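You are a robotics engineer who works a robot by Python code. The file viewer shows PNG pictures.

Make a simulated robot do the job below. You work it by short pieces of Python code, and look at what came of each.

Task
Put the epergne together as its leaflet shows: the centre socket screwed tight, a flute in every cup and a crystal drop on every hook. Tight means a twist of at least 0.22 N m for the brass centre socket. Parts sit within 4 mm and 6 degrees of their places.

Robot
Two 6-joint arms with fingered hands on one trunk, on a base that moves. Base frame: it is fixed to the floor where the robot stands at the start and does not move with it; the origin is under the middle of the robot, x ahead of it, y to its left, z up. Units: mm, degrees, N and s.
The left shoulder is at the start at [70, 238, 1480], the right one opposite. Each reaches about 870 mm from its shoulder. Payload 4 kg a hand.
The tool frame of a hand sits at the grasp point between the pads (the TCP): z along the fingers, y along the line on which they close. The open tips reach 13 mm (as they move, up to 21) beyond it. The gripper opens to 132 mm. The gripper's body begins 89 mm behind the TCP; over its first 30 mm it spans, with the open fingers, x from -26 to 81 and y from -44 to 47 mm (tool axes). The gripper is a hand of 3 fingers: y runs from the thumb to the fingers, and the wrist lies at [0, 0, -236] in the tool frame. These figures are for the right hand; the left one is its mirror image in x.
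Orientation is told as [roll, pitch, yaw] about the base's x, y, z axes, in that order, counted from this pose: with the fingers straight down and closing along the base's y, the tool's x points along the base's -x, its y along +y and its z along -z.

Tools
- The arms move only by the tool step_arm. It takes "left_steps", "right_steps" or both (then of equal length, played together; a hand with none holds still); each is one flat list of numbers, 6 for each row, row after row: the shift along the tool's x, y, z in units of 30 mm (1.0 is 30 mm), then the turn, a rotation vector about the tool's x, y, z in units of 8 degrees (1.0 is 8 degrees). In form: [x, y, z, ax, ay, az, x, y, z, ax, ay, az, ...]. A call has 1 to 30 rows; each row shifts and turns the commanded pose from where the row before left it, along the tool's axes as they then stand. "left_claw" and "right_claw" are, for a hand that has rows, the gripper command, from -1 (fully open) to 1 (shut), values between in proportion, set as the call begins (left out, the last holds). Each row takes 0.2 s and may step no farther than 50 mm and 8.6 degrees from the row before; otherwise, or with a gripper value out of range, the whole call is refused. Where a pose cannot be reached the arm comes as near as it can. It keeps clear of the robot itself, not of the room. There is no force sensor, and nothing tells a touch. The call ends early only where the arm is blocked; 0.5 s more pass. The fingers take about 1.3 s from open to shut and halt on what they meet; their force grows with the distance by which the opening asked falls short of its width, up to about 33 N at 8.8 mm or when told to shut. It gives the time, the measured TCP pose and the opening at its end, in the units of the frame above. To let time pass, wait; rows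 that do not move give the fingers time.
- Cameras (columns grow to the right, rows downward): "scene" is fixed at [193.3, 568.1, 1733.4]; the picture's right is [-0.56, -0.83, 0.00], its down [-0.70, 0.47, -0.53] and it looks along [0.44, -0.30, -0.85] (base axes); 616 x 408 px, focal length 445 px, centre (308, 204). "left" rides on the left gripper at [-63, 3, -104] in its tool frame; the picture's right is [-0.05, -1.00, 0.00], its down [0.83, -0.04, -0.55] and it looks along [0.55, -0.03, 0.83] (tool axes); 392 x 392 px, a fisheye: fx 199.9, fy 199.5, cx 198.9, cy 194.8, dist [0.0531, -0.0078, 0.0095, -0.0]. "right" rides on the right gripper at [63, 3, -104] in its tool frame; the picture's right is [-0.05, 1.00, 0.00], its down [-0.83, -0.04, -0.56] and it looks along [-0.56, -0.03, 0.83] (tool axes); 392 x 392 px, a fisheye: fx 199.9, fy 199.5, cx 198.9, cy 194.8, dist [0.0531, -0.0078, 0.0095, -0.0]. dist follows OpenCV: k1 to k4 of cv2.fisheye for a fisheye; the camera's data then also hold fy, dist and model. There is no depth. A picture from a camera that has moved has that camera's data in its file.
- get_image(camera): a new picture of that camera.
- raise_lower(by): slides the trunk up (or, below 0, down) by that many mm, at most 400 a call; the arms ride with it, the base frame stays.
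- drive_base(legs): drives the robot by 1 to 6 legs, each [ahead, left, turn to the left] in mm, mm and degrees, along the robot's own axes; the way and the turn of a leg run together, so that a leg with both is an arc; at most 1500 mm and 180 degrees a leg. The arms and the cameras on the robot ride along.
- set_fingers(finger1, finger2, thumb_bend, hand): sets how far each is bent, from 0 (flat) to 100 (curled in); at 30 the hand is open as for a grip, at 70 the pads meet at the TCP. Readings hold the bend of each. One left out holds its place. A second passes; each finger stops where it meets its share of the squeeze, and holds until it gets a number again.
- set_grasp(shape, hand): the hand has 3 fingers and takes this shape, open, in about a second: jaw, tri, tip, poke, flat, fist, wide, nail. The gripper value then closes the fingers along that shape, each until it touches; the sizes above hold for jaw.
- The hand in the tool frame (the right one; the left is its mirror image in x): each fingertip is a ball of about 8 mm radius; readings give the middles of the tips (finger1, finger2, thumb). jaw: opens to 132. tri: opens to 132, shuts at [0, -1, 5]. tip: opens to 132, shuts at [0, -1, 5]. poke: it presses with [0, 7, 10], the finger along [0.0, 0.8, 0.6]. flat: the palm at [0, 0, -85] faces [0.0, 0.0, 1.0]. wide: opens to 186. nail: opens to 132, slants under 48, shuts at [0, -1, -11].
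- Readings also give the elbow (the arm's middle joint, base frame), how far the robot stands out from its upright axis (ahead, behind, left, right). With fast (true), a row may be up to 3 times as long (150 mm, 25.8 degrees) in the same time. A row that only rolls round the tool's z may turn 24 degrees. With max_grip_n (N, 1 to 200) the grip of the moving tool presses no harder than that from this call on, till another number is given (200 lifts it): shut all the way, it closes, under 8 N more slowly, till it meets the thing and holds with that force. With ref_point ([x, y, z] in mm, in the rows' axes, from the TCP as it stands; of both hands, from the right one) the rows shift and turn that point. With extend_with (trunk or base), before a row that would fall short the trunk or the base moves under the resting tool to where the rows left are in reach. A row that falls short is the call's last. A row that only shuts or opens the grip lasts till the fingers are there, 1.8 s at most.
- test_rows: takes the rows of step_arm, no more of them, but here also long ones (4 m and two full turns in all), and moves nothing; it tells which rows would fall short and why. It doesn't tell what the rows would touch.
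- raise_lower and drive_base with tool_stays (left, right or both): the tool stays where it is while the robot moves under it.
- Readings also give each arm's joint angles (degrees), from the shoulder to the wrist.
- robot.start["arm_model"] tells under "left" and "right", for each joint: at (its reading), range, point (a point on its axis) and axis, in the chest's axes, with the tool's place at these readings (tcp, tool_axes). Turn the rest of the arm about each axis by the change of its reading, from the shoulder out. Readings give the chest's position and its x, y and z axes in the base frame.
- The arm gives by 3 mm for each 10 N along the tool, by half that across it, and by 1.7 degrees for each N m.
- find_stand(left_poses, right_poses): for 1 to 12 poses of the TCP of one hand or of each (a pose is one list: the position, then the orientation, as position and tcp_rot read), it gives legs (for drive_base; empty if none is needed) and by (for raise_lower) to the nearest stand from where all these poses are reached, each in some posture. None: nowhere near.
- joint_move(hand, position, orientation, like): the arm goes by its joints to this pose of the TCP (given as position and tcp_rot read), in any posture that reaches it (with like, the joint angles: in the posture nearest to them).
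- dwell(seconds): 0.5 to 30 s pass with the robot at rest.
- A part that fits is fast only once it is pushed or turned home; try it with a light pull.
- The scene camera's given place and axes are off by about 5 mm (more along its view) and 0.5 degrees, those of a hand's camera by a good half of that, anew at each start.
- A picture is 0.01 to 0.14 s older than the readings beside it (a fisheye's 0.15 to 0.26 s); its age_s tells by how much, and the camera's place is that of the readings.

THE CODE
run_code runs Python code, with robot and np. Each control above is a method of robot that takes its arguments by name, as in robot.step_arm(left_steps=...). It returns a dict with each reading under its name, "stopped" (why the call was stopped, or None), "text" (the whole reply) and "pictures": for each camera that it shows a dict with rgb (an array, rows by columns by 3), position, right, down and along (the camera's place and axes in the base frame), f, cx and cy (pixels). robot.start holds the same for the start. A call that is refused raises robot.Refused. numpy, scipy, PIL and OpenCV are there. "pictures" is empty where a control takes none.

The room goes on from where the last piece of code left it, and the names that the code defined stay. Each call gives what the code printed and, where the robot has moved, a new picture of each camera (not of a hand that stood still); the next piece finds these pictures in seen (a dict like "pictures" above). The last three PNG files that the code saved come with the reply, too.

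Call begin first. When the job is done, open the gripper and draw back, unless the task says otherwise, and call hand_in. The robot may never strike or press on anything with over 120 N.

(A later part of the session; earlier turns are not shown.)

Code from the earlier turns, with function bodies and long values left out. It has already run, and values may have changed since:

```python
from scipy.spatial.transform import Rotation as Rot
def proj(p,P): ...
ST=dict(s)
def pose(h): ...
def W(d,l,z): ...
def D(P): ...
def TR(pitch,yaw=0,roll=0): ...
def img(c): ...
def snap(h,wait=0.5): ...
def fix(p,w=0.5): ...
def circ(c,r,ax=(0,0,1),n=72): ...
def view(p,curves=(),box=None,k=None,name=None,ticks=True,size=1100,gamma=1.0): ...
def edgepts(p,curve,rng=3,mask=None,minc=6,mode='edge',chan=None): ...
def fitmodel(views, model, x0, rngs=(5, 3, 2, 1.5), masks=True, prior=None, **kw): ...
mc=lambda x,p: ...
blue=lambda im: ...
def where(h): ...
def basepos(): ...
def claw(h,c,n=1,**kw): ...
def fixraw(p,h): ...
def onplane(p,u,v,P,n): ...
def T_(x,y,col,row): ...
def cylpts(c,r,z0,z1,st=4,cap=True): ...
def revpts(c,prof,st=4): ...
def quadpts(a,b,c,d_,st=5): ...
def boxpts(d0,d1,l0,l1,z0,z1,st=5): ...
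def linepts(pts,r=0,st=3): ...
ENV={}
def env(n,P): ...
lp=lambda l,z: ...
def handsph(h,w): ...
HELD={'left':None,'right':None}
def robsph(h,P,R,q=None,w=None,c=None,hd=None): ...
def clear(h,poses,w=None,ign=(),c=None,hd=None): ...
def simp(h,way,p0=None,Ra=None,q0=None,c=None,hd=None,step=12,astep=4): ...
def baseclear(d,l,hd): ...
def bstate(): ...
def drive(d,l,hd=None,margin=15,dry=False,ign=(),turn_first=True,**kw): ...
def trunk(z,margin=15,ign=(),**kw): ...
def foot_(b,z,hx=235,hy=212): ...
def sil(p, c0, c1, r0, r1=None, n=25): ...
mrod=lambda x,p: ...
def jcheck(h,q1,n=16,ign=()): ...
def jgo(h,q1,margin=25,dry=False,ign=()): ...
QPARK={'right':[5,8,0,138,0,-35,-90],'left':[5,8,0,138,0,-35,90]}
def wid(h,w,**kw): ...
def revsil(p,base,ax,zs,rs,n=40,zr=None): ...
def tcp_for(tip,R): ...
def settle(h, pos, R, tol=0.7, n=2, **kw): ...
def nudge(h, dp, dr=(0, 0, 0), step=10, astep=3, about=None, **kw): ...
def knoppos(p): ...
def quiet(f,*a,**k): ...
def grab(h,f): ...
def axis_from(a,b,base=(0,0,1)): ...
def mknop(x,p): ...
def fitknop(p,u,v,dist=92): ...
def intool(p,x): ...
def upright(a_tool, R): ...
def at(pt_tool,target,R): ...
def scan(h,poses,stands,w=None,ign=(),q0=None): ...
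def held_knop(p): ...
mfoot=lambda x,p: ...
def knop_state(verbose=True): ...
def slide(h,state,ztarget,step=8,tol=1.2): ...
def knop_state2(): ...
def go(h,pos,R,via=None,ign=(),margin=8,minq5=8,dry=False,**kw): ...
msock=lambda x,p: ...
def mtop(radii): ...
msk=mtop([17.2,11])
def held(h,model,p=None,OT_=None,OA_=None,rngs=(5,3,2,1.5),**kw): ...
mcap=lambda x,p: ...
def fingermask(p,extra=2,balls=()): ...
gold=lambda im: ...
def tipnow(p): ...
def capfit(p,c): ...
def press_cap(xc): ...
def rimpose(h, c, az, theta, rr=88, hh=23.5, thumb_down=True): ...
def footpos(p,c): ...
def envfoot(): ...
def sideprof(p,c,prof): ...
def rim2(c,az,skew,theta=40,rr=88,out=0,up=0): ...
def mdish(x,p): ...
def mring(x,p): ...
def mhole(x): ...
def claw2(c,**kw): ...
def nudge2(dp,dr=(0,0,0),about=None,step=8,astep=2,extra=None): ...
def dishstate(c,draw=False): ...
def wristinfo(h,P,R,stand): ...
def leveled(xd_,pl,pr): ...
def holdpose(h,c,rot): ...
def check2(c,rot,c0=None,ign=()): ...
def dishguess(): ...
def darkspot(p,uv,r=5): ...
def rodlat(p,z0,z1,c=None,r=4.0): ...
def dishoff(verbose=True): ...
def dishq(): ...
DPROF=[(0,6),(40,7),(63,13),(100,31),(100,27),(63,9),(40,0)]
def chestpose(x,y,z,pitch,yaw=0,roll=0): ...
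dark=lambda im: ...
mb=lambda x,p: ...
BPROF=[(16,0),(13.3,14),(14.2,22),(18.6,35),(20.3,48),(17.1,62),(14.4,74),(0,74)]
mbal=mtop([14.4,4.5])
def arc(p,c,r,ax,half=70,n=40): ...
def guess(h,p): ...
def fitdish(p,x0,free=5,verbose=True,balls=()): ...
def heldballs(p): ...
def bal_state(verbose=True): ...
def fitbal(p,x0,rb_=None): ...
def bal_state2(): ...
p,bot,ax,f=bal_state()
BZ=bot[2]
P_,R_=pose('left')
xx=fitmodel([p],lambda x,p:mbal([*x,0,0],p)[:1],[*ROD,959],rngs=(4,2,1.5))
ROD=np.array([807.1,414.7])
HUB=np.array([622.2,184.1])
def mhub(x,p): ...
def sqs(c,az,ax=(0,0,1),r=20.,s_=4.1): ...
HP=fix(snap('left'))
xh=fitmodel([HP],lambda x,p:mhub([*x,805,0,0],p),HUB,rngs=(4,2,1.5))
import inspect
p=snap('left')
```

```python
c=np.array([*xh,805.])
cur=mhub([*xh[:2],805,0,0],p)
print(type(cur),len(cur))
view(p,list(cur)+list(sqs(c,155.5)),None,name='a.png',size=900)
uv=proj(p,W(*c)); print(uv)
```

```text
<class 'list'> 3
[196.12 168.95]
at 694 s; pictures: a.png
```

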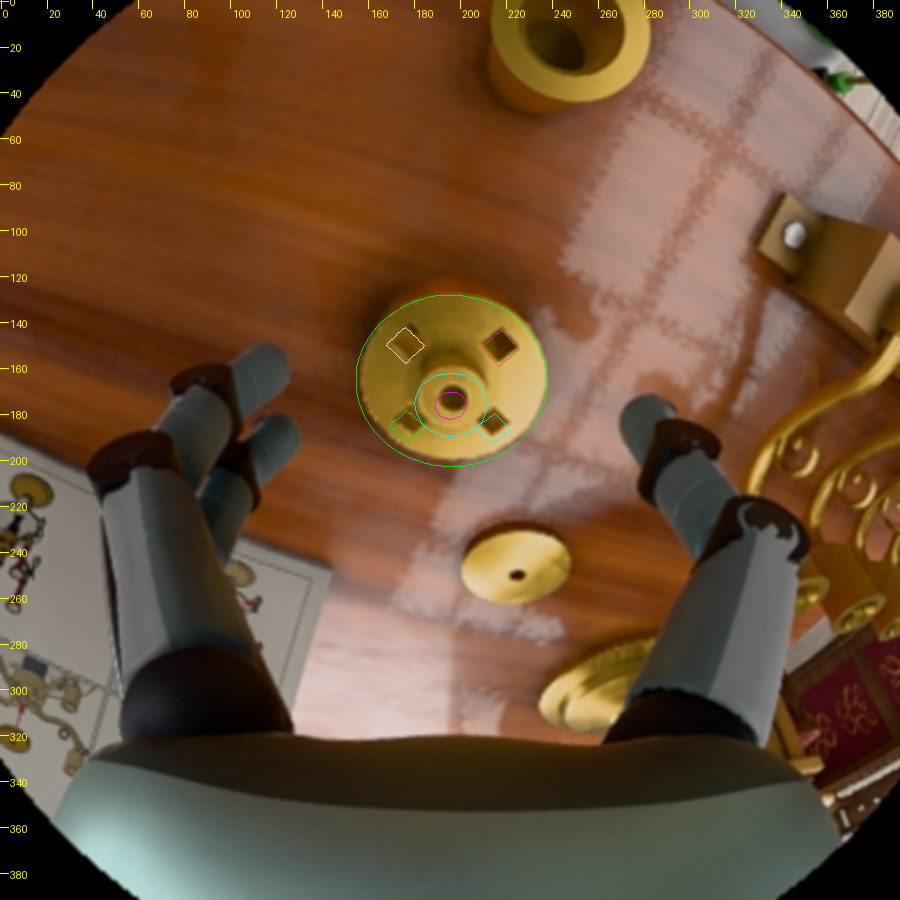

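```python
r=fitmodel([p],mhub,[*xh,805,0,0],prior=None)
print(r)
Rh=TR(0,-160)
go('left',(622,184,797.5),Rh,ign=('hub','table'),margin=3)
print(where('left'))
p=snap('left')
view(p,list(mhub([*xh,805,0,0],p))+list(sqs([*xh,805],155.5)),None,name='a.png',size=900)
```

```text
fit [622.17 184.72 799.92   0.37   0.28] sd [0.12 0.07 0.26 0.34 0.36] n 184 med 0.18
[622.17 184.72 799.92   0.37   0.28]
left dlz [623.2 184.8 799.2] rpy [   0.2   -0.2 -159.8] w 92.7 q [24.7, -1.2, 0.0, 41.7, -1.0, -66.4, -68.7]
None
at 695 s; pictures: scene, left, a.png
```

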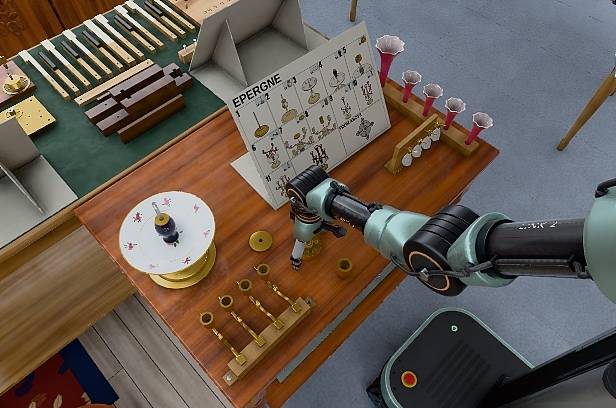

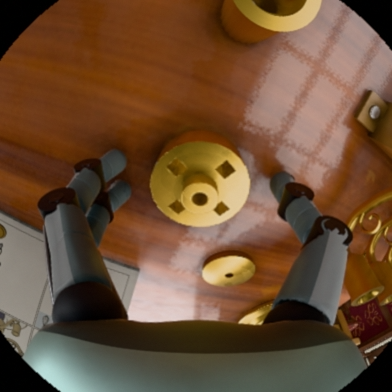

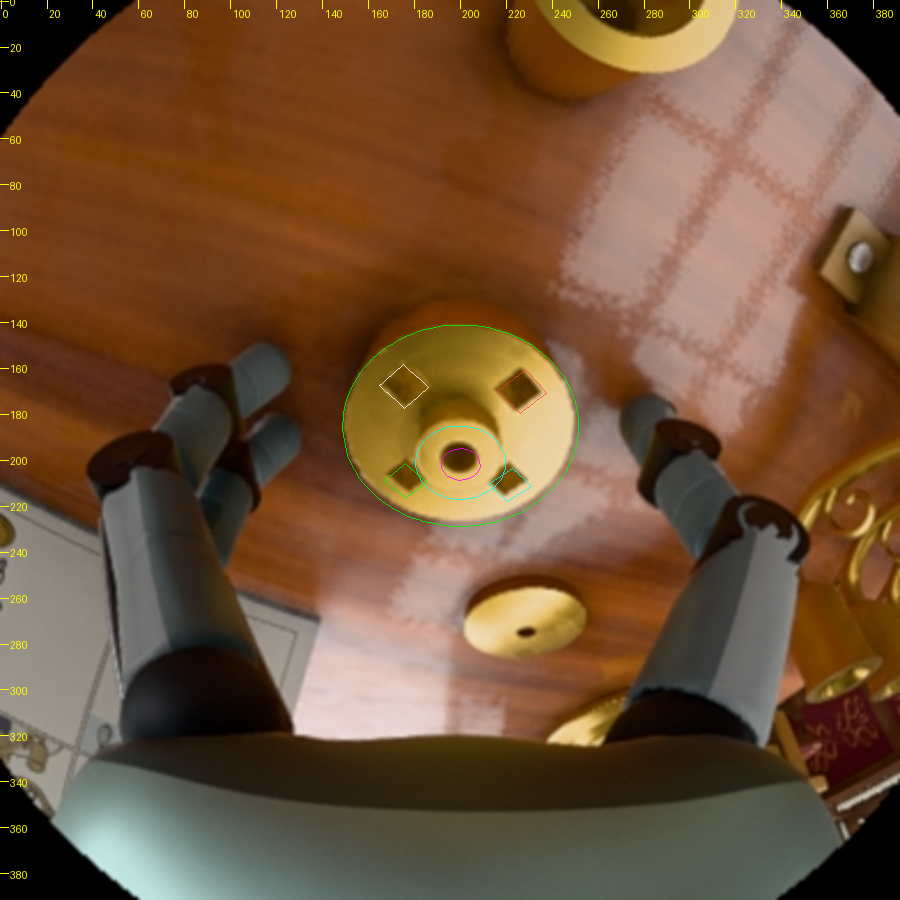

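```python
r2=fitmodel([p],mhub,[*xh,802,0,0],prior=None)
zc2=D(p['position'])[2]; zc1=zc2+(829.7-799.2)
k=(zc1-zc2)/((zc1-799.92)-(zc2-r2[2]))
print(k,30*k, zc2-k*(zc2-r2[2]))
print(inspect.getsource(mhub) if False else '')
```

```text
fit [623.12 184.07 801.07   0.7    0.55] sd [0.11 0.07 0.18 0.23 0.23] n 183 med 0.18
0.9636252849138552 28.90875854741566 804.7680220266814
at 695 s; pictures: none, as the robot has not moved
```

```python
settle('left',(622.5,184.4,797.5),Rh)
print(where('left'))
wid('left',66)
r=claw('left',1.0,max_grip_n=8) if 'kw' in str(inspect.signature(claw)) else None
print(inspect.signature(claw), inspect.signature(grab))
print(where('left'))
print(ST.get('text','')[:1500])
```

```text
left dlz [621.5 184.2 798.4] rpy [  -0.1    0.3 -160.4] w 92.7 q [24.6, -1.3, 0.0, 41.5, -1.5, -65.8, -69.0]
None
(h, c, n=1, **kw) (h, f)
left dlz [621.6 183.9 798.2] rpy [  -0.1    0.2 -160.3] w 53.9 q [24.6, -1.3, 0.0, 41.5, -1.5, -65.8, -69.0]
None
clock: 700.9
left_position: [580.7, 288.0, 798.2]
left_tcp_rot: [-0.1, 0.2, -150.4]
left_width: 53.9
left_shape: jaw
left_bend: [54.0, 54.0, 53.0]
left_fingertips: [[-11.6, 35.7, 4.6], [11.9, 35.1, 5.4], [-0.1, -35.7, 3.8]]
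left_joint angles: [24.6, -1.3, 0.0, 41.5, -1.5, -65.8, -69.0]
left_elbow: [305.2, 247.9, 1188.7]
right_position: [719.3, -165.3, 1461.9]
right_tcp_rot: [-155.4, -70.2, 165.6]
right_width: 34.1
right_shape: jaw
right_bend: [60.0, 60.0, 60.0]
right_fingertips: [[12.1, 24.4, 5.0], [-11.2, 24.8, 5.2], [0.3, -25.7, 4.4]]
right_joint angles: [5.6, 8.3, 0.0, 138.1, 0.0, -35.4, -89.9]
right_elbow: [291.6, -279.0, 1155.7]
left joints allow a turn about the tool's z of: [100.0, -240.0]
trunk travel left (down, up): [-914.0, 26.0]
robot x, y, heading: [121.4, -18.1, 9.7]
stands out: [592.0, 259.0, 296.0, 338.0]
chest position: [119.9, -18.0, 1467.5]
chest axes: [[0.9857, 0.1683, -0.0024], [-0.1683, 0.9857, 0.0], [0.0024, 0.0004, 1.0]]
at 701 s; pictures: scene, left
```

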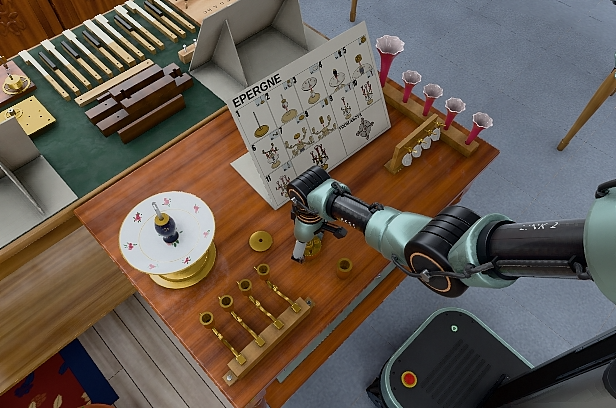

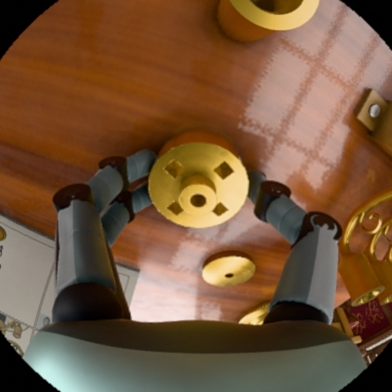

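```python
wid('left',49.5,max_grip_n=33)
print(where('left'))
nudge('left',(0,0,20),step=5)
print(where('left'))
def mhub(x,p):
    ax=axis_from(x[3],x[4]); c=np.array(x[:3])
    return [circ(c,29.0,ax),circ(c+11*ax,10.2,ax),circ(c+11*ax,4.4,ax)]
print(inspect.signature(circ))
p=snap('left')
print(ST['left_fingertips'])
view(p,mhub([621.6,184.4,824.5,0,0],p),None,name='a.png',size=900)
```

```text
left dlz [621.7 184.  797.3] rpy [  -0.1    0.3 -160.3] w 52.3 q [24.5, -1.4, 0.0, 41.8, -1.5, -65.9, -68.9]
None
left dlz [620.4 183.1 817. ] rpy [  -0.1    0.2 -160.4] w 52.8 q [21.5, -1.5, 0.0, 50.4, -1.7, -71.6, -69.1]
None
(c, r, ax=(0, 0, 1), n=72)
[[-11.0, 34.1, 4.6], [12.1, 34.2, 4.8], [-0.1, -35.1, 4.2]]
at 703 s; pictures: scene, left, a.png
```

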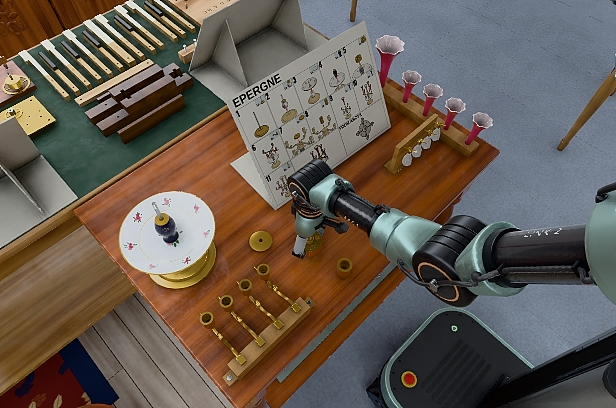

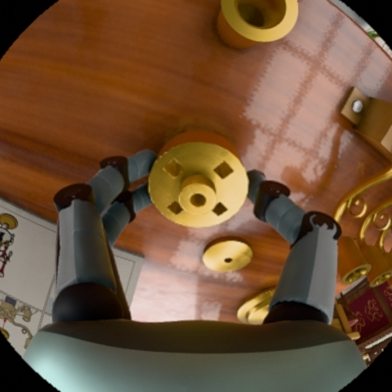

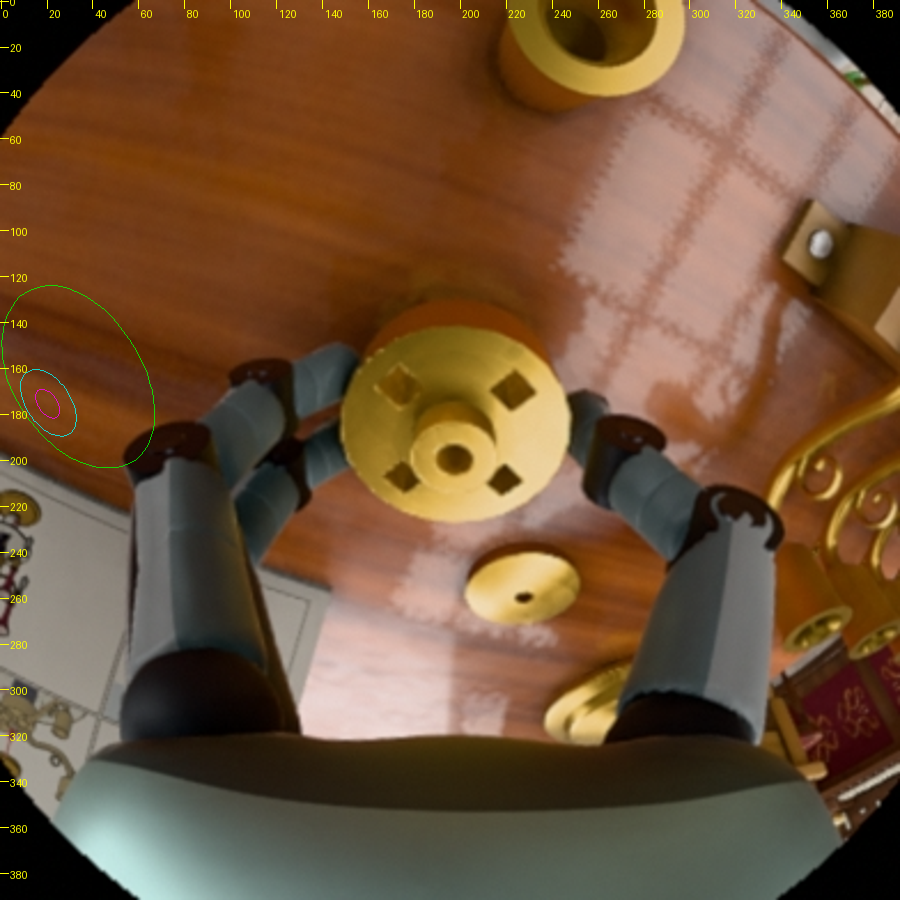

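```python
import dis
print(axis_from(10,0),axis_from(0,10))
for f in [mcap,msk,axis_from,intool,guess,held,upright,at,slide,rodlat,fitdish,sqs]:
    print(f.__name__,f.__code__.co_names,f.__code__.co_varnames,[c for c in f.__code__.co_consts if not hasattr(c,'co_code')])
```

```text
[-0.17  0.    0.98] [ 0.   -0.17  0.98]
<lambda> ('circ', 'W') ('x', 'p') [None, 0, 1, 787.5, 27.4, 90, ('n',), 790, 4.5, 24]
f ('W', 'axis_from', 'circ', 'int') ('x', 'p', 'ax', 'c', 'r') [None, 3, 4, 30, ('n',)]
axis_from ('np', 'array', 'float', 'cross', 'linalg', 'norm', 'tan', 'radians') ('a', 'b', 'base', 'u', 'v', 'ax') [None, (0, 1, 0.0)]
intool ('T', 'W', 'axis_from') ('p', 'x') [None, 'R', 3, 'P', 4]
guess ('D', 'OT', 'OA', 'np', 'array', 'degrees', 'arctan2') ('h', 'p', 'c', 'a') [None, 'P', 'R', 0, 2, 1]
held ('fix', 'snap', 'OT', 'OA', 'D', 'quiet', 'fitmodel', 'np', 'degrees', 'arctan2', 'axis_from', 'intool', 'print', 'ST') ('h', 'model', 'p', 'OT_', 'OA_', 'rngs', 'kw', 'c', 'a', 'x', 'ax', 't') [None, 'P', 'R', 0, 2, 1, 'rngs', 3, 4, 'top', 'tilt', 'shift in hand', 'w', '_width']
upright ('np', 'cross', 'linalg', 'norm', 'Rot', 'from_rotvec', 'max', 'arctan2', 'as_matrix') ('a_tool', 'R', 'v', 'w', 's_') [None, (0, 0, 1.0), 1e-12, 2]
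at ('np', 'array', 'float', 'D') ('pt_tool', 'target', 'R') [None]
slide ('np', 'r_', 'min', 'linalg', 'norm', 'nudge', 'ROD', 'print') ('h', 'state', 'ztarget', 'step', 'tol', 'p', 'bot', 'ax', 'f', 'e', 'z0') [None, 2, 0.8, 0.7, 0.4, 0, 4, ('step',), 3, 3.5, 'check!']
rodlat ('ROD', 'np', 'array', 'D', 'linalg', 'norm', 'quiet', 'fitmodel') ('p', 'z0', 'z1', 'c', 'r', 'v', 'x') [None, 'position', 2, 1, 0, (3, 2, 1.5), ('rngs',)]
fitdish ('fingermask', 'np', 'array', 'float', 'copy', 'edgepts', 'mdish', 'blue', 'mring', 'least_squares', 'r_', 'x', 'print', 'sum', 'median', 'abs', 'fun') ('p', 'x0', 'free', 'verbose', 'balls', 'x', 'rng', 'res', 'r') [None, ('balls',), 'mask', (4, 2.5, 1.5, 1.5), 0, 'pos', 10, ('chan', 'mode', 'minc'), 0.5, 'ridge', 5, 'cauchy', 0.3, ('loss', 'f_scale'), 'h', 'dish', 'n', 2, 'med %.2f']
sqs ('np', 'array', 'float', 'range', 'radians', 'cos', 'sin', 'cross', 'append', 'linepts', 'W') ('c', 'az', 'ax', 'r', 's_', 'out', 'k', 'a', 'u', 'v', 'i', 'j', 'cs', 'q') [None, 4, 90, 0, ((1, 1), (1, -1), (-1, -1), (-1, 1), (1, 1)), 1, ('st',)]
at 703 s; pictures: none, as the robot has not moved
```

```python
def mhub(x,p):
    ax=axis_from(x[3],x[4]); c=W(*x[:3])
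    return [circ(c,29.0,ax),circ(c+HB*ax,10.0,ax,n=36),circ(c+HB*ax,4.4,ax,n=24)]
HB=10.5
def m2(x,p):
    ax=axis_from(x[3],x[4]); c=W(*x[:3])
    return [circ(c,29.0,ax),circ(c+x[5]*ax,x[6],ax,n=36),circ(c+x[5]*ax,x[7],ax,n=24)]
x=fitmodel([p],m2,[620.4,183.1,824,0,0,10.5,10,4.4])
x5=fitmodel([p],mhub,[620.4,183.1,824,0,0])
view(p,m2(x,p)+list(sqs(x[:3],155.5)),(198,180,65),name='a.png',size=900)
print(intool(p,x5))
```

```text
fit [620.35 182.09 823.01  -0.2    0.39   9.9   10.31   4.24] sd [0.14 0.08 0.29 0.38 0.34 0.25 0.08 0.07] n 132 med 0.14
fit [620.41 182.05 822.7    0.21   1.  ] sd [0.15 0.08 0.23 0.3  0.3 ] n 132 med 0.22
(array([-0.66,  0.74, -5.61]), array([-0.  ,  0.01, -1.  ]))
at 703 s; pictures: a.png
```

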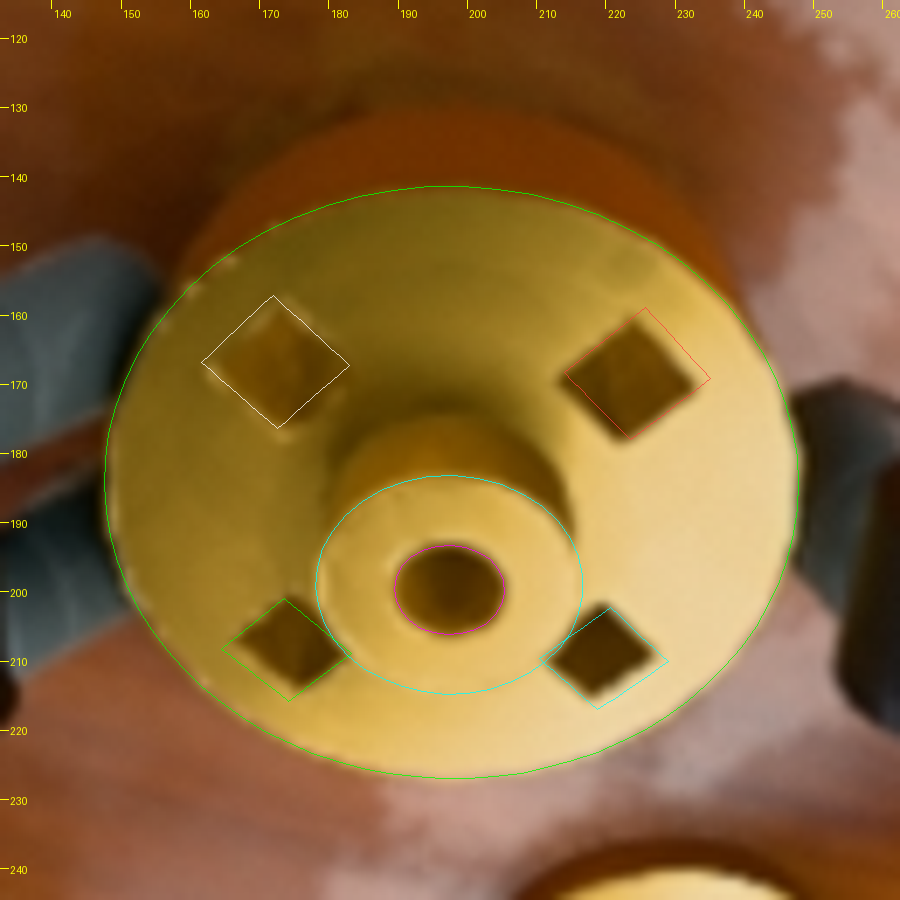

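```python
HB=9.9
def mhub(x,p):
    ax=axis_from(x[3],x[4]); c=W(*x[:3])
    return [circ(c,29.0,ax),circ(c+HB*ax,10.3,ax,n=36),circ(c+HB*ax,4.25,ax,n=24)]
x5=fitmodel([p],mhub,[620.4,183.1,823,0,0])
def sqedges(c,az,r,s_,which=range(4),n=6):
    out=[]
    for k in which:
        a=np.radians(az+90*k); u=np.array([np.cos(a),np.sin(a),0]); v=np.array([-np.sin(a),np.cos(a),0])
        cc=np.array(c,float)+r*u
        cs=[cc+s_*(i*u+j*v) for i,j in ((1,1),(1,-1),(-1,-1),(-1,1),(1,1))]
        for a_,b_ in zip(cs[:-1],cs[1:]):
            out.append(np.array([W(*(a_+(b_-a_)*t)) for t in np.linspace(0.15,0.85,n)]))
    return out
y=fitmodel([p],lambda y,p:sqedges(x5[:3],y[0],y[1],y[2]),[155.5,19.2,3.8],rngs=(3,2,1.5))
view(p,mhub(x5,p)+sqedges(x5[:3],*y),(198,180,65),name='a.png',size=900)
OT,OA=intool(p,x5); print(OT,OA)
HUBAZ=y[0]-(-160.4); print(HUBAZ)
HELD['left']=[(np.array([0,0,6.0]),31.0)] if False else HELD.get('left')
print(HELD)
scan('left',[((807.1,414.7,1060),TR(0,-160)),((807.1,414.7,977),TR(0,-160))],[(190,55,18,1400),(190,55,18,1440),(207,35,0,1400),(200,50,10,1420)],w=55)
```

```text
fit [620.35 182.09 823.01  -0.2    0.4 ] sd [0.13 0.07 0.19 0.26 0.26] n 132 med 0.15
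fit [155.41  18.89   3.98] sd [0.21 0.07 0.05] n 92 med 0.21
[-0.7   0.69 -5.91] [ 0.01  0.01 -1.  ]
315.8127414810214
{'left': None, 'right': None}
(190, 55, 18, 1400) err 14 [ 75.  -8.   0.  11.  -2. -86. -80.] [ 68.  -7.   0.  11.  -3. -76. -81.] minq5 76 {'bal': (17.0, 'fing'), 'rod': (23.8, 'fing')}
(190, 55, 18, 1440) err 23 [ 71.  -8.   0.  11.  -2. -81. -80.] [ 64.  -7.   0.  11.  -3. -70. -81.] minq5 70 {'bal': (17.0, 'fing'), 'rod': (23.8, 'fing')}
(207, 35, 0, 1400) err 0 [  43.   18.    0.   69.   14. -113.  -77.] [  39.   16.    0.   61.   13. -101.  -78.] minq5 101 {'bal': (17.0, 'fing'), 'rod': (23.8, 'fing')}
(200, 50, 10, 1420) err 0 [  54.    2.    0.   49.    1. -103.  -81.] [ 54.   2.   0.  34.   1. -88. -81.] minq5 88 {'bal': (17.0, 'fing'), 'rod': (23.8, 'fing')}
at 703 s; pictures: a.png
```

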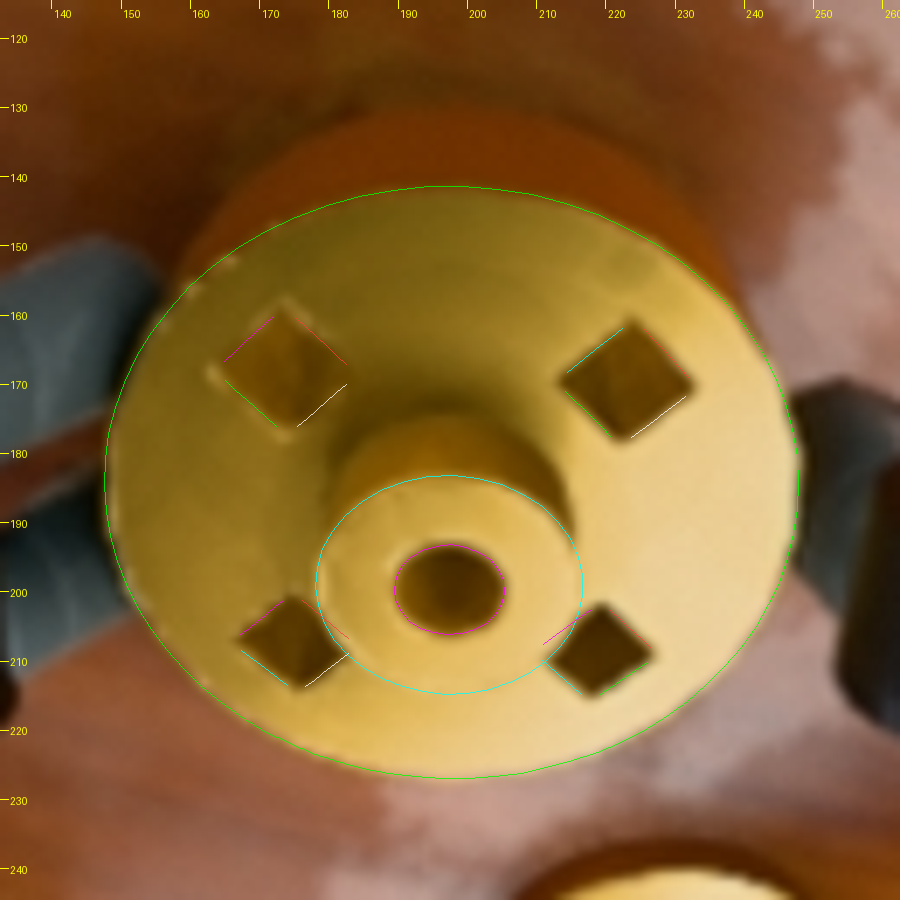

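```python
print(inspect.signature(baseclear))
for s in [(200,50,10),(205,50,10),(200,55,12),(205,45,8),(210,40,5)]:
    print(s,baseclear(*s))
print(QPARK)
def obs_R(cam,target,hand='right',roll=0):
    # orientation (base) so that the hand camera at 'cam' looks at target, picture upright
    cam=W(*cam); t=W(*target); al=(t-cam)/np.linalg.norm(t-cam)
    rt=np.cross(al,[0,0,1.]); rt/=np.linalg.norm(rt); dn=np.cross(al,rt)
    Rc=np.c_[rt,dn,al]@Rot.from_euler('z',roll,degrees=True).as_matrix()
    if hand=='right': Ct=np.c_[[-0.05,1,0],[-0.83,-0.04,-0.56],[-0.56,-0.03,0.83]]; ct=np.array([63,3,-104.])
    else: Ct=np.c_[[-0.05,-1,0],[0.83,-0.04,-0.55],[0.55,-0.03,0.83]]; ct=np.array([-63,3,-104.])
    U,_,Vt=np.linalg.svd(Ct); Ct=U@Vt
    R=Rc@Ct.T
    return D(cam-R@ct),R
print(TR(0,-160))
pos,R=obs_R((760,200,1080),(807,415,1000)); print(pos,R)
```

```text
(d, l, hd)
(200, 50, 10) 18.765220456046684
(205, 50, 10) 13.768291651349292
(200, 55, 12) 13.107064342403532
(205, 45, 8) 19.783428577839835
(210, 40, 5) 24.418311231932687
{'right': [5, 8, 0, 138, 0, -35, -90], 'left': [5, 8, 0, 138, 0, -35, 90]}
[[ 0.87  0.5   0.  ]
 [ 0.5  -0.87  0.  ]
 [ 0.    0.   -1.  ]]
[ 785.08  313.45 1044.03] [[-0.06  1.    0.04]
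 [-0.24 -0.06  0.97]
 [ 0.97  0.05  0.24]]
at 703 s; pictures: none, as the robot has not moved
```

```python
ENV.pop('hub',None)
HELD['left']=[(np.array([np.cos(a)*17,np.sin(a)*17,6.0]),14.0) for a in np.linspace(0,2*np.pi,8,endpoint=False)]
try:
    go('left',(622,184,900),Rh,dry=True,ign=('table',))
    go('left',(640,200,1000),Rh,via=[((622,184,900),Rh)],dry=True,ign=('table',))
except Exception as e: print('ERR',e)
scan('left',[((622,184,900),Rh),((660,220,1000),Rh),((680,230,1060),Rh),((700,240,1060),Rh)],[(116,-39,0,1469),(116,-39,0,1420)],w=55)
```

```text
ERR setting an array element with a sequence. The requested array has an inhomogeneous shape after 2 dimensions. The detected shape was (8, 2) + inhomogeneous part.
Traceback (most recent call last):
  File "code124", line 7, in <module>
    scan('left',[((622,184,900),Rh),((660,220,1000),Rh),((680,230,1060),Rh),((700,240,1060),Rh)],[(116,-39,0,1469),(116,-39,0,1420)],w=55)
    ~~~~^^^^^^^^^^^^^^^^^^^^^^^^^^^^^^^^^^^^^^^^^^^^^^^^^^^^^^^^^^^^^^^^^^^^^^^^^^^^^^^^^^^^^^^^^^^^^^^^^^^^^^^^^^^^^^^^^^^^^^^^^^^^^^^^^^
  File "code53", line 18, in scan
    print((bd,bl,bh,bz),'err %.0f'%max(E),out[0][2].round(0),out[-1][2].round(0),'minq5 %.0f'%min(abs(o[2][5]) for o in out),{k:v[:2] for k,v in clear(h,out,w=w,ign=ign,c=c,hd=bh+TH).items() if v[0]<45})
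                                                                                                                                                 ~~~~~^^^^^^^^^^^^^^^^^^^^^^^^^^^^^^^^
  File "code36", line 77, in clear
    C,r,lab=robsph(h,P,R,q,w,c,hd)
            ~~~~~~^^^^^^^^^^^^^^^^
  File "code36", line 68, in robsph
    if HELD[h] is not None: S=np.vstack([S,HELD[h]]); lab+=['held']*len(HELD[h])
                              ~~~~~~~~~^^^^^^^^^^^^^
ValueError: setting an array element with a sequence. The requested array has an inhomogeneous shape after 2 dimensions. The detected shape was (8, 2) + inhomogeneous part.
at 703 s; pictures: none, as the robot has not moved
```

```python
HELD['left']=np.array([[np.cos(a)*17,np.sin(a)*17,6.0,14.0] for a in np.linspace(0,2*np.pi,8,endpoint=False)])
scan('left',[((622,184,900),Rh),((660,220,1000),Rh),((680,230,1060),Rh),((700,240,1060),Rh)],[(116,-39,0,1469),(116,-39,0,1420)],w=55)
scan('left',[((700,240,1000),Rh),((760,300,1060),Rh),((807,415,1060),Rh)],[(205,45,8,1440),(205,45,8,1420),(210,40,5,1440)],w=55)
print(ST['chest position'])
```

```text
(116, -39, 0, 1469) err 0 [ 17.  -2.   0.  72.  -2. -89. -69.] [  34.    6.    0.   74.    5. -109.  -72.] minq5 89 {}
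(116, -39, 0, 1420) err 15 [ 16.  -2.   0.  82.  -2. -98. -70.] [  37.    6.    0.   79.    5. -115.  -71.] minq5 98 {}
(205, 45, 8, 1440) err 0 [  21.  -18.    0.   87.  -17. -108.  -77.] [  50.    5.    0.   53.    3. -103.  -81.] minq5 103 {'rod': (24.7, 'held')}
(205, 45, 8, 1420) err 2 [  22.  -18.    0.   89.  -18. -111.  -78.] [  50.    5.    0.   55.    3. -106.  -81.] minq5 106 {'rod': (24.7, 'held')}
(210, 40, 5, 1440) err 0 [  19.  -14.    0.   91.  -14. -110.  -75.] [  45.   10.    0.   60.    7. -106.  -80.] minq5 106 {'rod': (24.7, 'held')}
[120.0, -18.0, 1467.5]
at 703 s; pictures: none, as the robot has not moved
```

```python
go('left',(680,225,1060),Rh,via=[((622,184,900),Rh)],ign=('table',))
print(where('left'))
drive(205,45,8)
print(bstate(),where('left'),ST['chest position'])
p=snap('left')
x=held('left',mhub)
```

```text
left dlz [ 682.3  226.5 1059.8] rpy [   0.    -0.2 -159.7] w 52.8 q [31.4, 4.1, 0.0, 79.9, 3.9, -111.4, -70.3]
None
base d 200 l 46 heading 8.1 chest z 1469
left dlz [ 728.1  389.5 1058.5] rpy [   0.2   -0.3 -151.5] w 52.8 q [31.2, 4.0, 0.0, 80.3, 3.9, -111.5, -70.3]
[200.45  45.72   8.1 ] None [195.1, 82.9, 1468.6]
top [ 725.22  386.34 1071.85] tilt [ 0.88 -0.06] shift in hand [-0.72  0.01 -5.09] w 52.8
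at 709 s; pictures: scene, right, left
```

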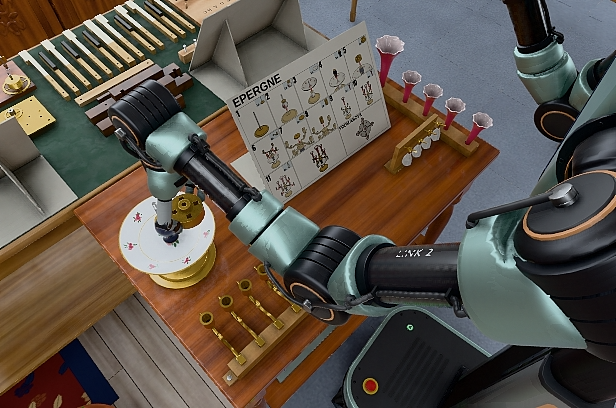

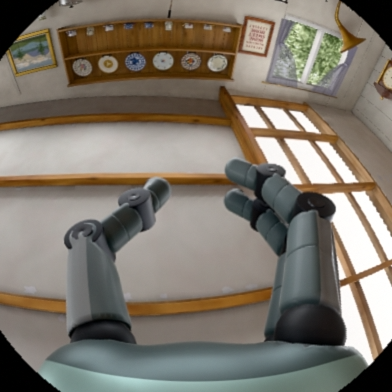

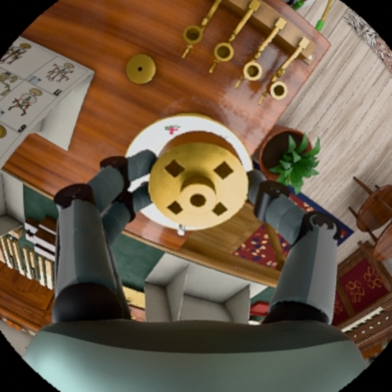

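```python
def fs(h='left'): return fix(snap(h))
p=fs()
HB=10.25
def mhub(x,p):
    ax=axis_from(x[3],x[4]); c=W(*x[:3])
    return [circ(c,30.0,ax),circ(c+HB*ax,10.65,ax,n=36),circ(c+HB*ax,4.4,ax,n=24)]
P_,R_=p['P'],p['R']
x5=fitmodel([p],mhub,[*D(P_+R_@np.array([-1.4,0.7,-8]))[:3],0,0])
OT,OA=intool(p,x5); print(OT,OA,D(P_))
y=fitmodel([p],lambda y,p:sqedges(x5[:3],y[0],y[1],y[2]),[164,19.5,4],rngs=(3,2,1.5))
view(p,mhub(x5,p)+sqedges(x5[:3],*y)+[circ(W(*ROD,911),100),circ(W(*ROD,1017.5),4),circ(W(*ROD,958.5),14.4)],(198,180,100),name='a.png',size=900)
```

```text
fit [ 727.2   387.42 1068.71   -0.85    0.03] sd [0.13 0.1  0.22 0.32 0.31] n 117 med 0.17
[ 0.68  0.61 -7.65] [ 0.01  0.01 -1.  ] [ 726.3   387.61 1061.06]
fit [164.2   19.54   4.1 ] sd [0.18 0.07 0.05] n 95 med 0.17
at 710 s; pictures: scene, a.png
```

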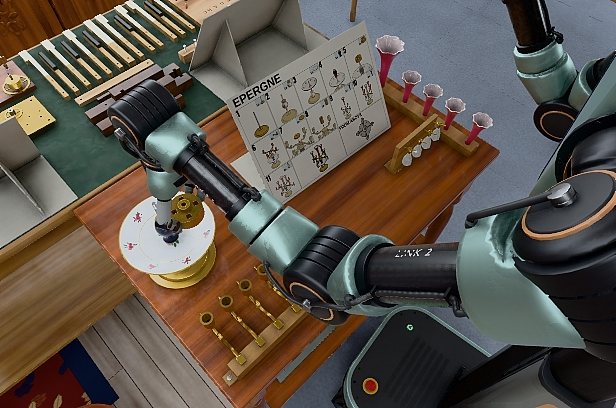

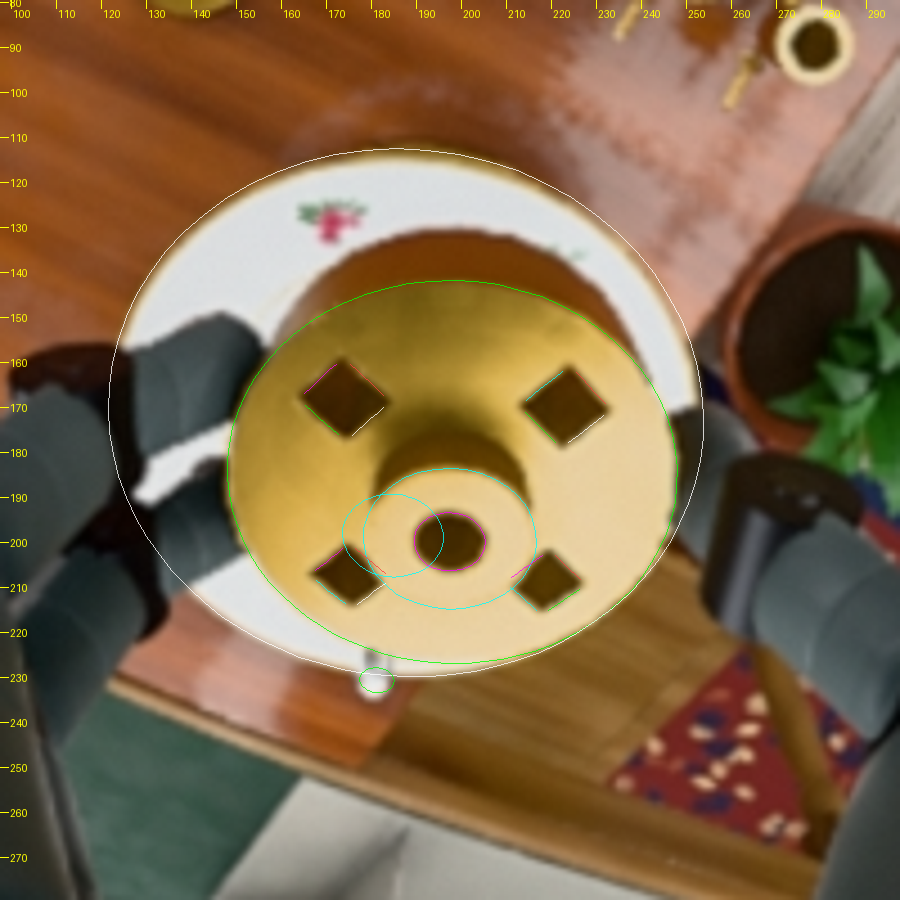

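```python
Rh=TR(0,-155.7)
go('left',(745,392,1050),Rh)
trunk(1440,tool_stays='left')
print(where('left'),bstate())
p1=fs()
view(p1,[circ(W(*ROD,911),100),circ(W(*ROD,1017.5),3),circ(W(*ROD,958.5),14.4)],(198,180,100),name='a.png',size=900)
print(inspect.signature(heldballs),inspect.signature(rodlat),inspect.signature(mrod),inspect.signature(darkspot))
```

```text
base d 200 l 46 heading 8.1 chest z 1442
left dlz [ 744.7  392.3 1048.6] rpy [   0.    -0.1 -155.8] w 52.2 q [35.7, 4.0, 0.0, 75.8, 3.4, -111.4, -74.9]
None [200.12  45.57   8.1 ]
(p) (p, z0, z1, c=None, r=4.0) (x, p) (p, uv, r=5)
at 713 s; pictures: scene, right, left, a.png
```

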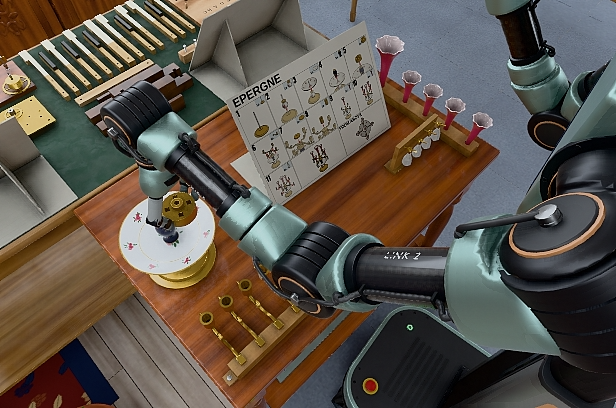

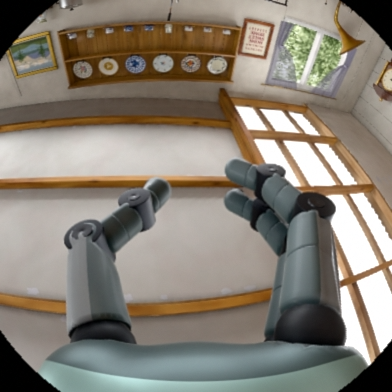

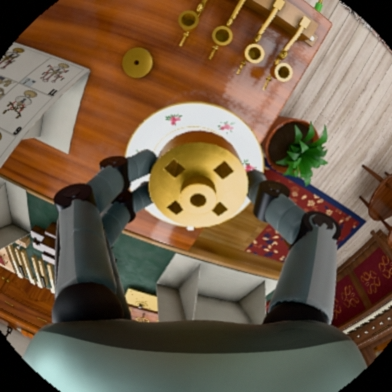

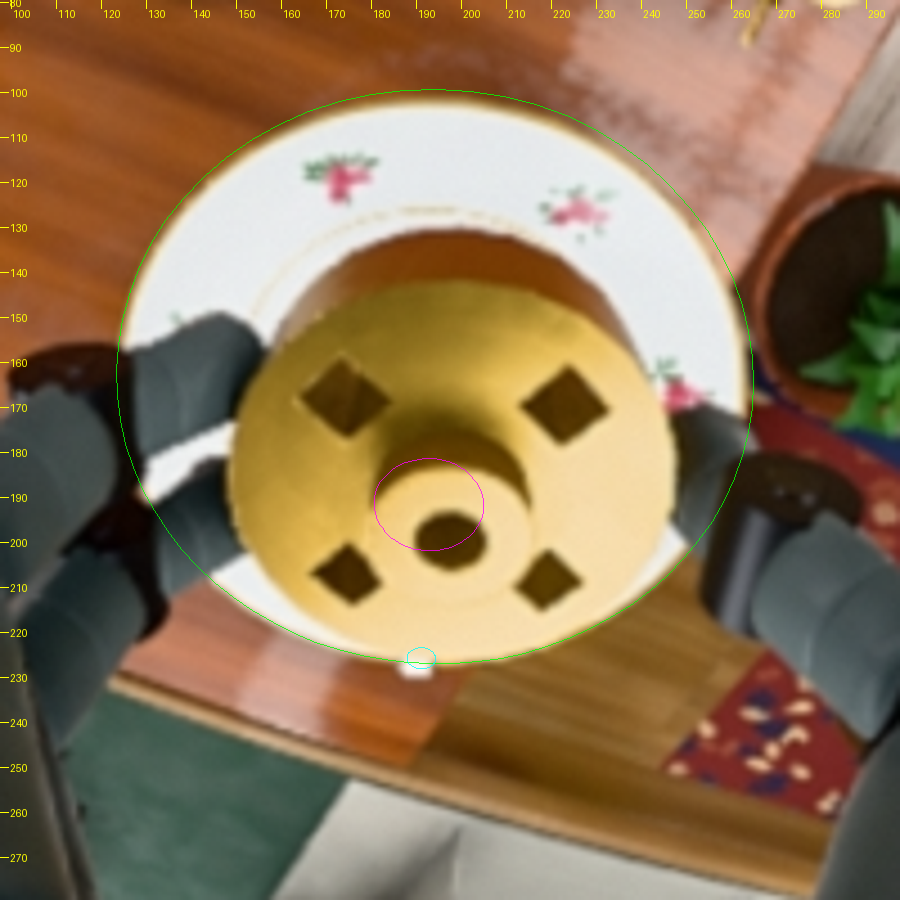

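```python
ux=np.array([np.cos(np.radians(24.3)),np.sin(np.radians(24.3)),0])
go('left',np.r_[ROD,1048]+ux*32,Rh)
where('left')
p2=fs()
xd=fitdish(p2,[*ROD,880.1,0,0],free=3,balls=heldballs(p2))
view(p2,[circ(W(*xd[:2],xd[2]+30.9),100),circ(W(*xd[:2],xd[2]+137.4),3),circ(W(*xd[:2],xd[2]+78.4),14.4)],(198,110,100),name='a.png',size=900)
```

```text
left dlz [ 836.3  428.5 1047.5] rpy [   0.2    0.2 -155.8] w 52.2 q [60.5, 5.0, 0.0, 30.2, 2.6, -90.4, -78.2]
left dish [808.7  414.46 879.88   0.     0.  ] n 118 94 med 0.11
at 715 s; pictures: scene, left, a.png
```

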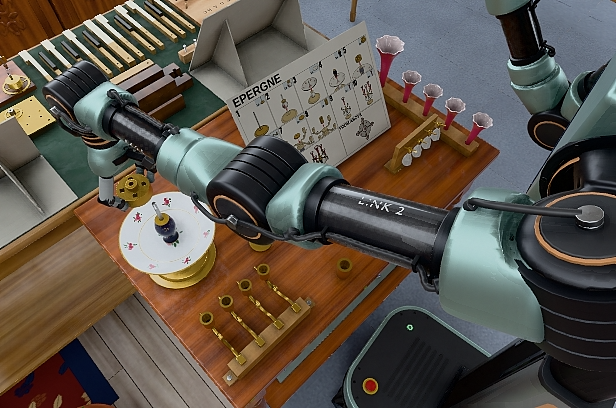

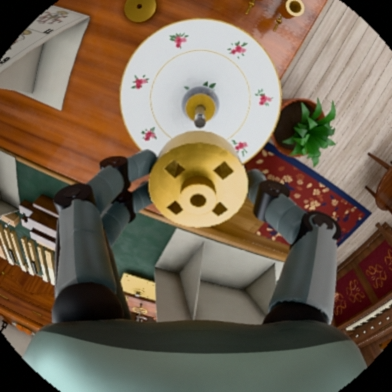

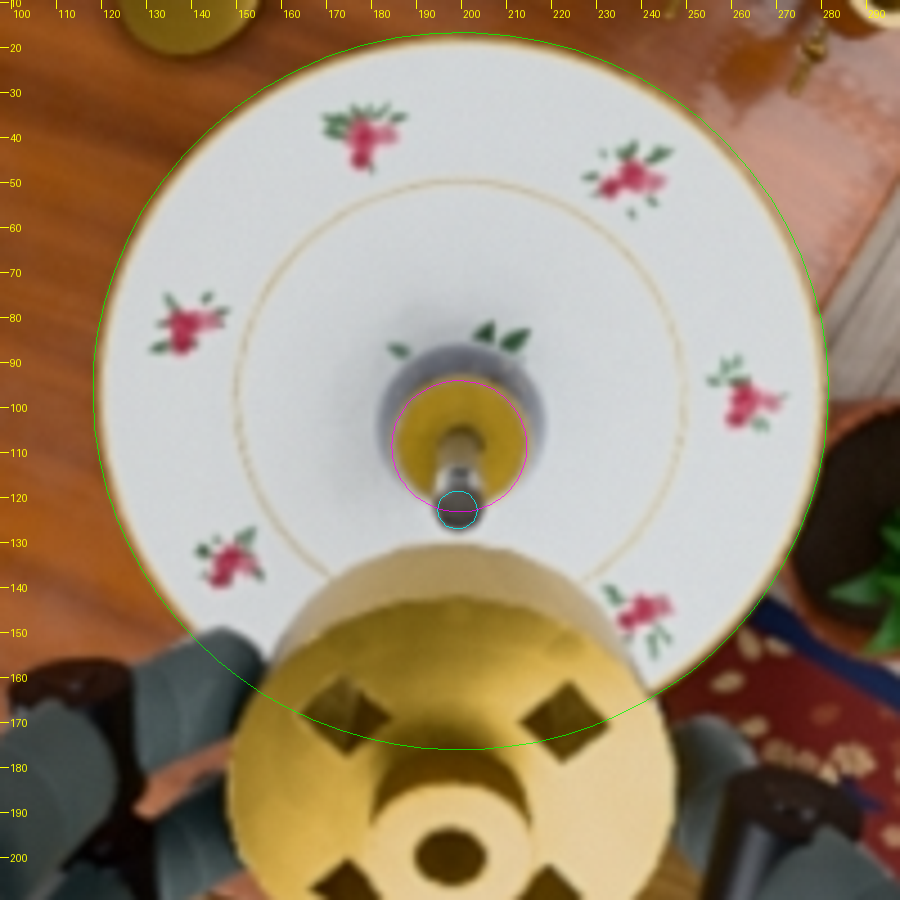

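```python
def hubstate(p=None,show=False):
    p=p or fs()
    c0=D(p['P']+p['R']@OT)
    x=quiet(fitmodel,[p],mhub,[*c0,0,0],rngs=(3,2,1.5))
    ax=axis_from(x[3],x[4]); bot=D(W(*x[:3])-25*ax)
    xd=fitdish(p,[808.7,414.5,880.1,0,0],free=3,balls=heldballs(p),verbose=False)
    e=bot-np.r_[xd[:2],xd[2]+137.4]
    print('hub bottom',bot,'tilt',x[3:],'dish',xd[:3],'rel. rod top',e,'in hand',intool(p,x)[0]-OT,'tcp',D(p['P']))
    return e,x,xd,p
OB=OT-25*OA
tgt=at(OB,(808.7,414.5,1022),Rh)
go('left',tgt,Rh,ign=('rod',))
settle('left',tgt,Rh)
e,x,xd,p=hubstate()
```

```text
hub bottom [ 809.3   414.41 1021.55] tilt [-0.14 -0.3 ] dish [809.   414.49 880.84] rel. rod top [ 0.3  -0.08  3.32] in hand [0.47 0.06 0.43] tcp [ 808.08  414.67 1039.33]
at 720 s; pictures: scene, left
```

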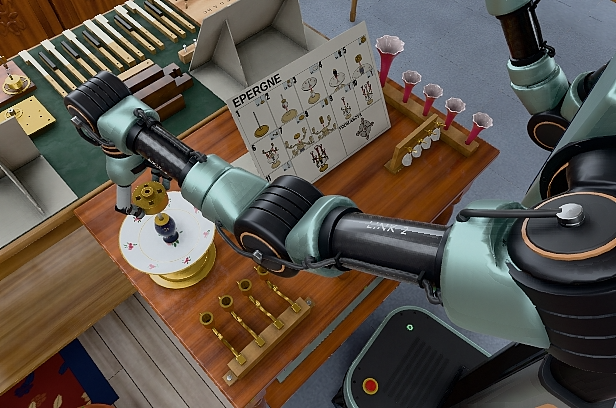

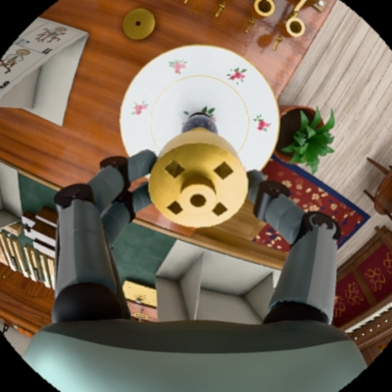

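```python
for i in range(3):
    nudge('left',(0,0,-3.5),step=2)
    e,x,xd,p=hubstate()
```

```text
hub bottom [ 809.25  414.77 1017.21] tilt [-0.18 -0.32] dish [809.11 414.83 880.09] rel. rod top [ 0.14 -0.06 -0.28] in hand [0.5  0.07 0.48] tcp [ 808.01  415.02 1035.04]
hub bottom [ 809.71  415.03 1014.72] tilt [-0.3  -0.38] dish [809.27 415.65 880.67] rel. rod top [ 0.44 -0.62 -3.35] in hand [0.47 0.05 0.45] tcp [ 808.56  415.3  1032.51]
hub bottom [ 809.61  414.7  1011.94] tilt [-0.31 -0.39] dish [808.97 414.74 880.94] rel. rod top [ 0.64 -0.05 -6.4 ] in hand [0.44 0.05 0.4 ] tcp [ 808.5   414.98 1029.68]
at 724 s; pictures: scene, left
```

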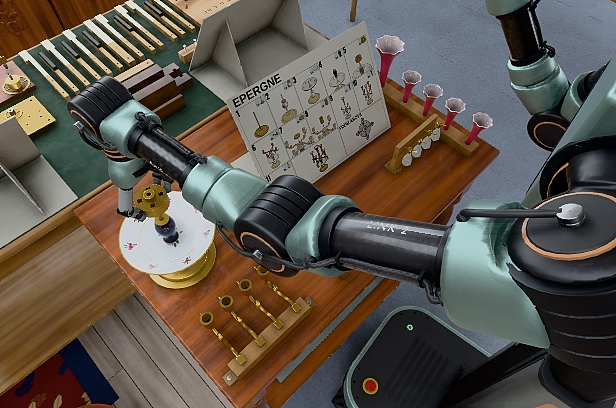

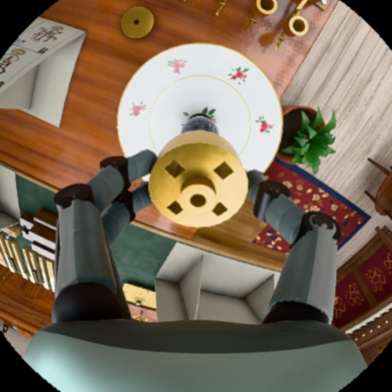

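```python
for i in range(9):
    rem=e[2]+58.0
    if rem<1.0: break
    dz=min(8,rem)
    c=-0.6*e[:2] if np.linalg.norm(e[:2])>0.6 else np.zeros(2)
    z0=e[2]
    nudge('left',(c[0],c[1],-dz),step=4)
    e,x,xd,p=hubstate()
    if np.linalg.norm(intool(p,x)[0]-OT)>2.2 or np.linalg.norm(e[:2])>2.5: print('check'); break
```

```text
hub bottom [ 809.49  416.03 1002.54] tilt [-0.31 -0.32] dish [809.13 415.94 880.1 ] rel. rod top [  0.36   0.09 -14.97] in hand [0.46 0.04 0.44] tcp [ 808.36  416.27 1020.32]
hub bottom [809.31 414.22 994.75] tilt [-0.38 -0.42] dish [809.84 414.58 879.74] rel. rod top [ -0.53  -0.36 -22.38] in hand [0.42 0.04 0.39] tcp [ 808.25  414.51 1012.48]
hub bottom [808.95 415.89 988.17] tilt [-0.06 -0.19] dish [808.92 415.67 881.19] rel. rod top [  0.03   0.22 -30.42] in hand [0.21 0.13 0.41] tcp [ 807.89  416.28 1005.92]
hub bottom [808.59 415.17 979.5 ] tilt [-0.16 -0.44] dish [808.69 415.24 880.85] rel. rod top [ -0.1   -0.07 -38.74] in hand [0.25 0.14 0.28] tcp [807.55 415.65 997.12]
hub bottom [809.45 414.82 977.8 ] tilt [ 0.06 -0.5 ] dish [809.43 414.7  880.44] rel. rod top [  0.02   0.12 -40.04] in hand [-0.01 -0.29 -0.87] tcp [808.76 415.05 994.27]
hub bottom [807.8  415.39 969.35] tilt [ 0.1 -0.5] dish [809.09 415.58 879.98] rel. rod top [ -1.29  -0.19 -48.03] in hand [-1.19 -0.28 -5.36] tcp [808.16 416.1  981.33]
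check
at 732 s; pictures: scene, left
```

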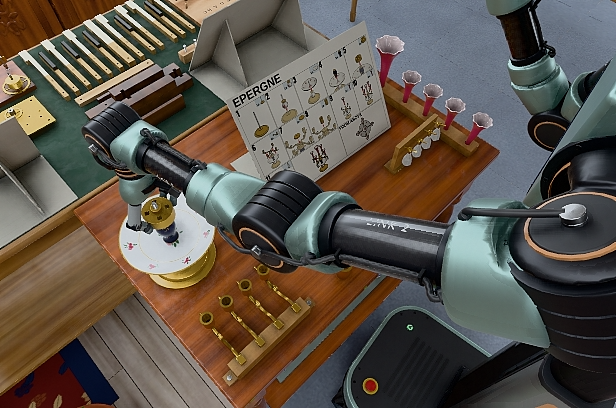

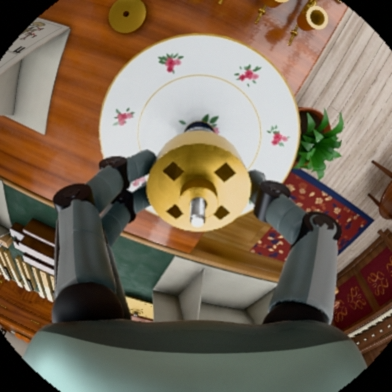

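```python
view(p,mhub(x,p)+[circ(W(*xd[:2],xd[2]+137.4),3),circ(W(*xd[:2],xd[2]+78.4),14.4),circ(W(*x[:2],x[2]-25),30)],(198,170,75),name='a.png',size=900)
s=img('scene')
view(s,[circ(W(*ROD,958.5),14.4),circ(W(*x[:2],x[2]-25),30)],(165,215,45),name='b.png',size=900)
print(ST['left_fingertips'],where('left'))
```

```text
left dlz [808.1 416.2 981.3] rpy [   0.2    0.1 -155.8] w 52.8 q [50.9, 4.3, 0.0, 36.3, 2.8, -87.1, -77.4]
[[-11.0, 34.1, 4.6], [11.5, 34.7, 5.1], [-0.6, -36.2, 3.8]] None
at 732 s; pictures: a.png, b.png
```

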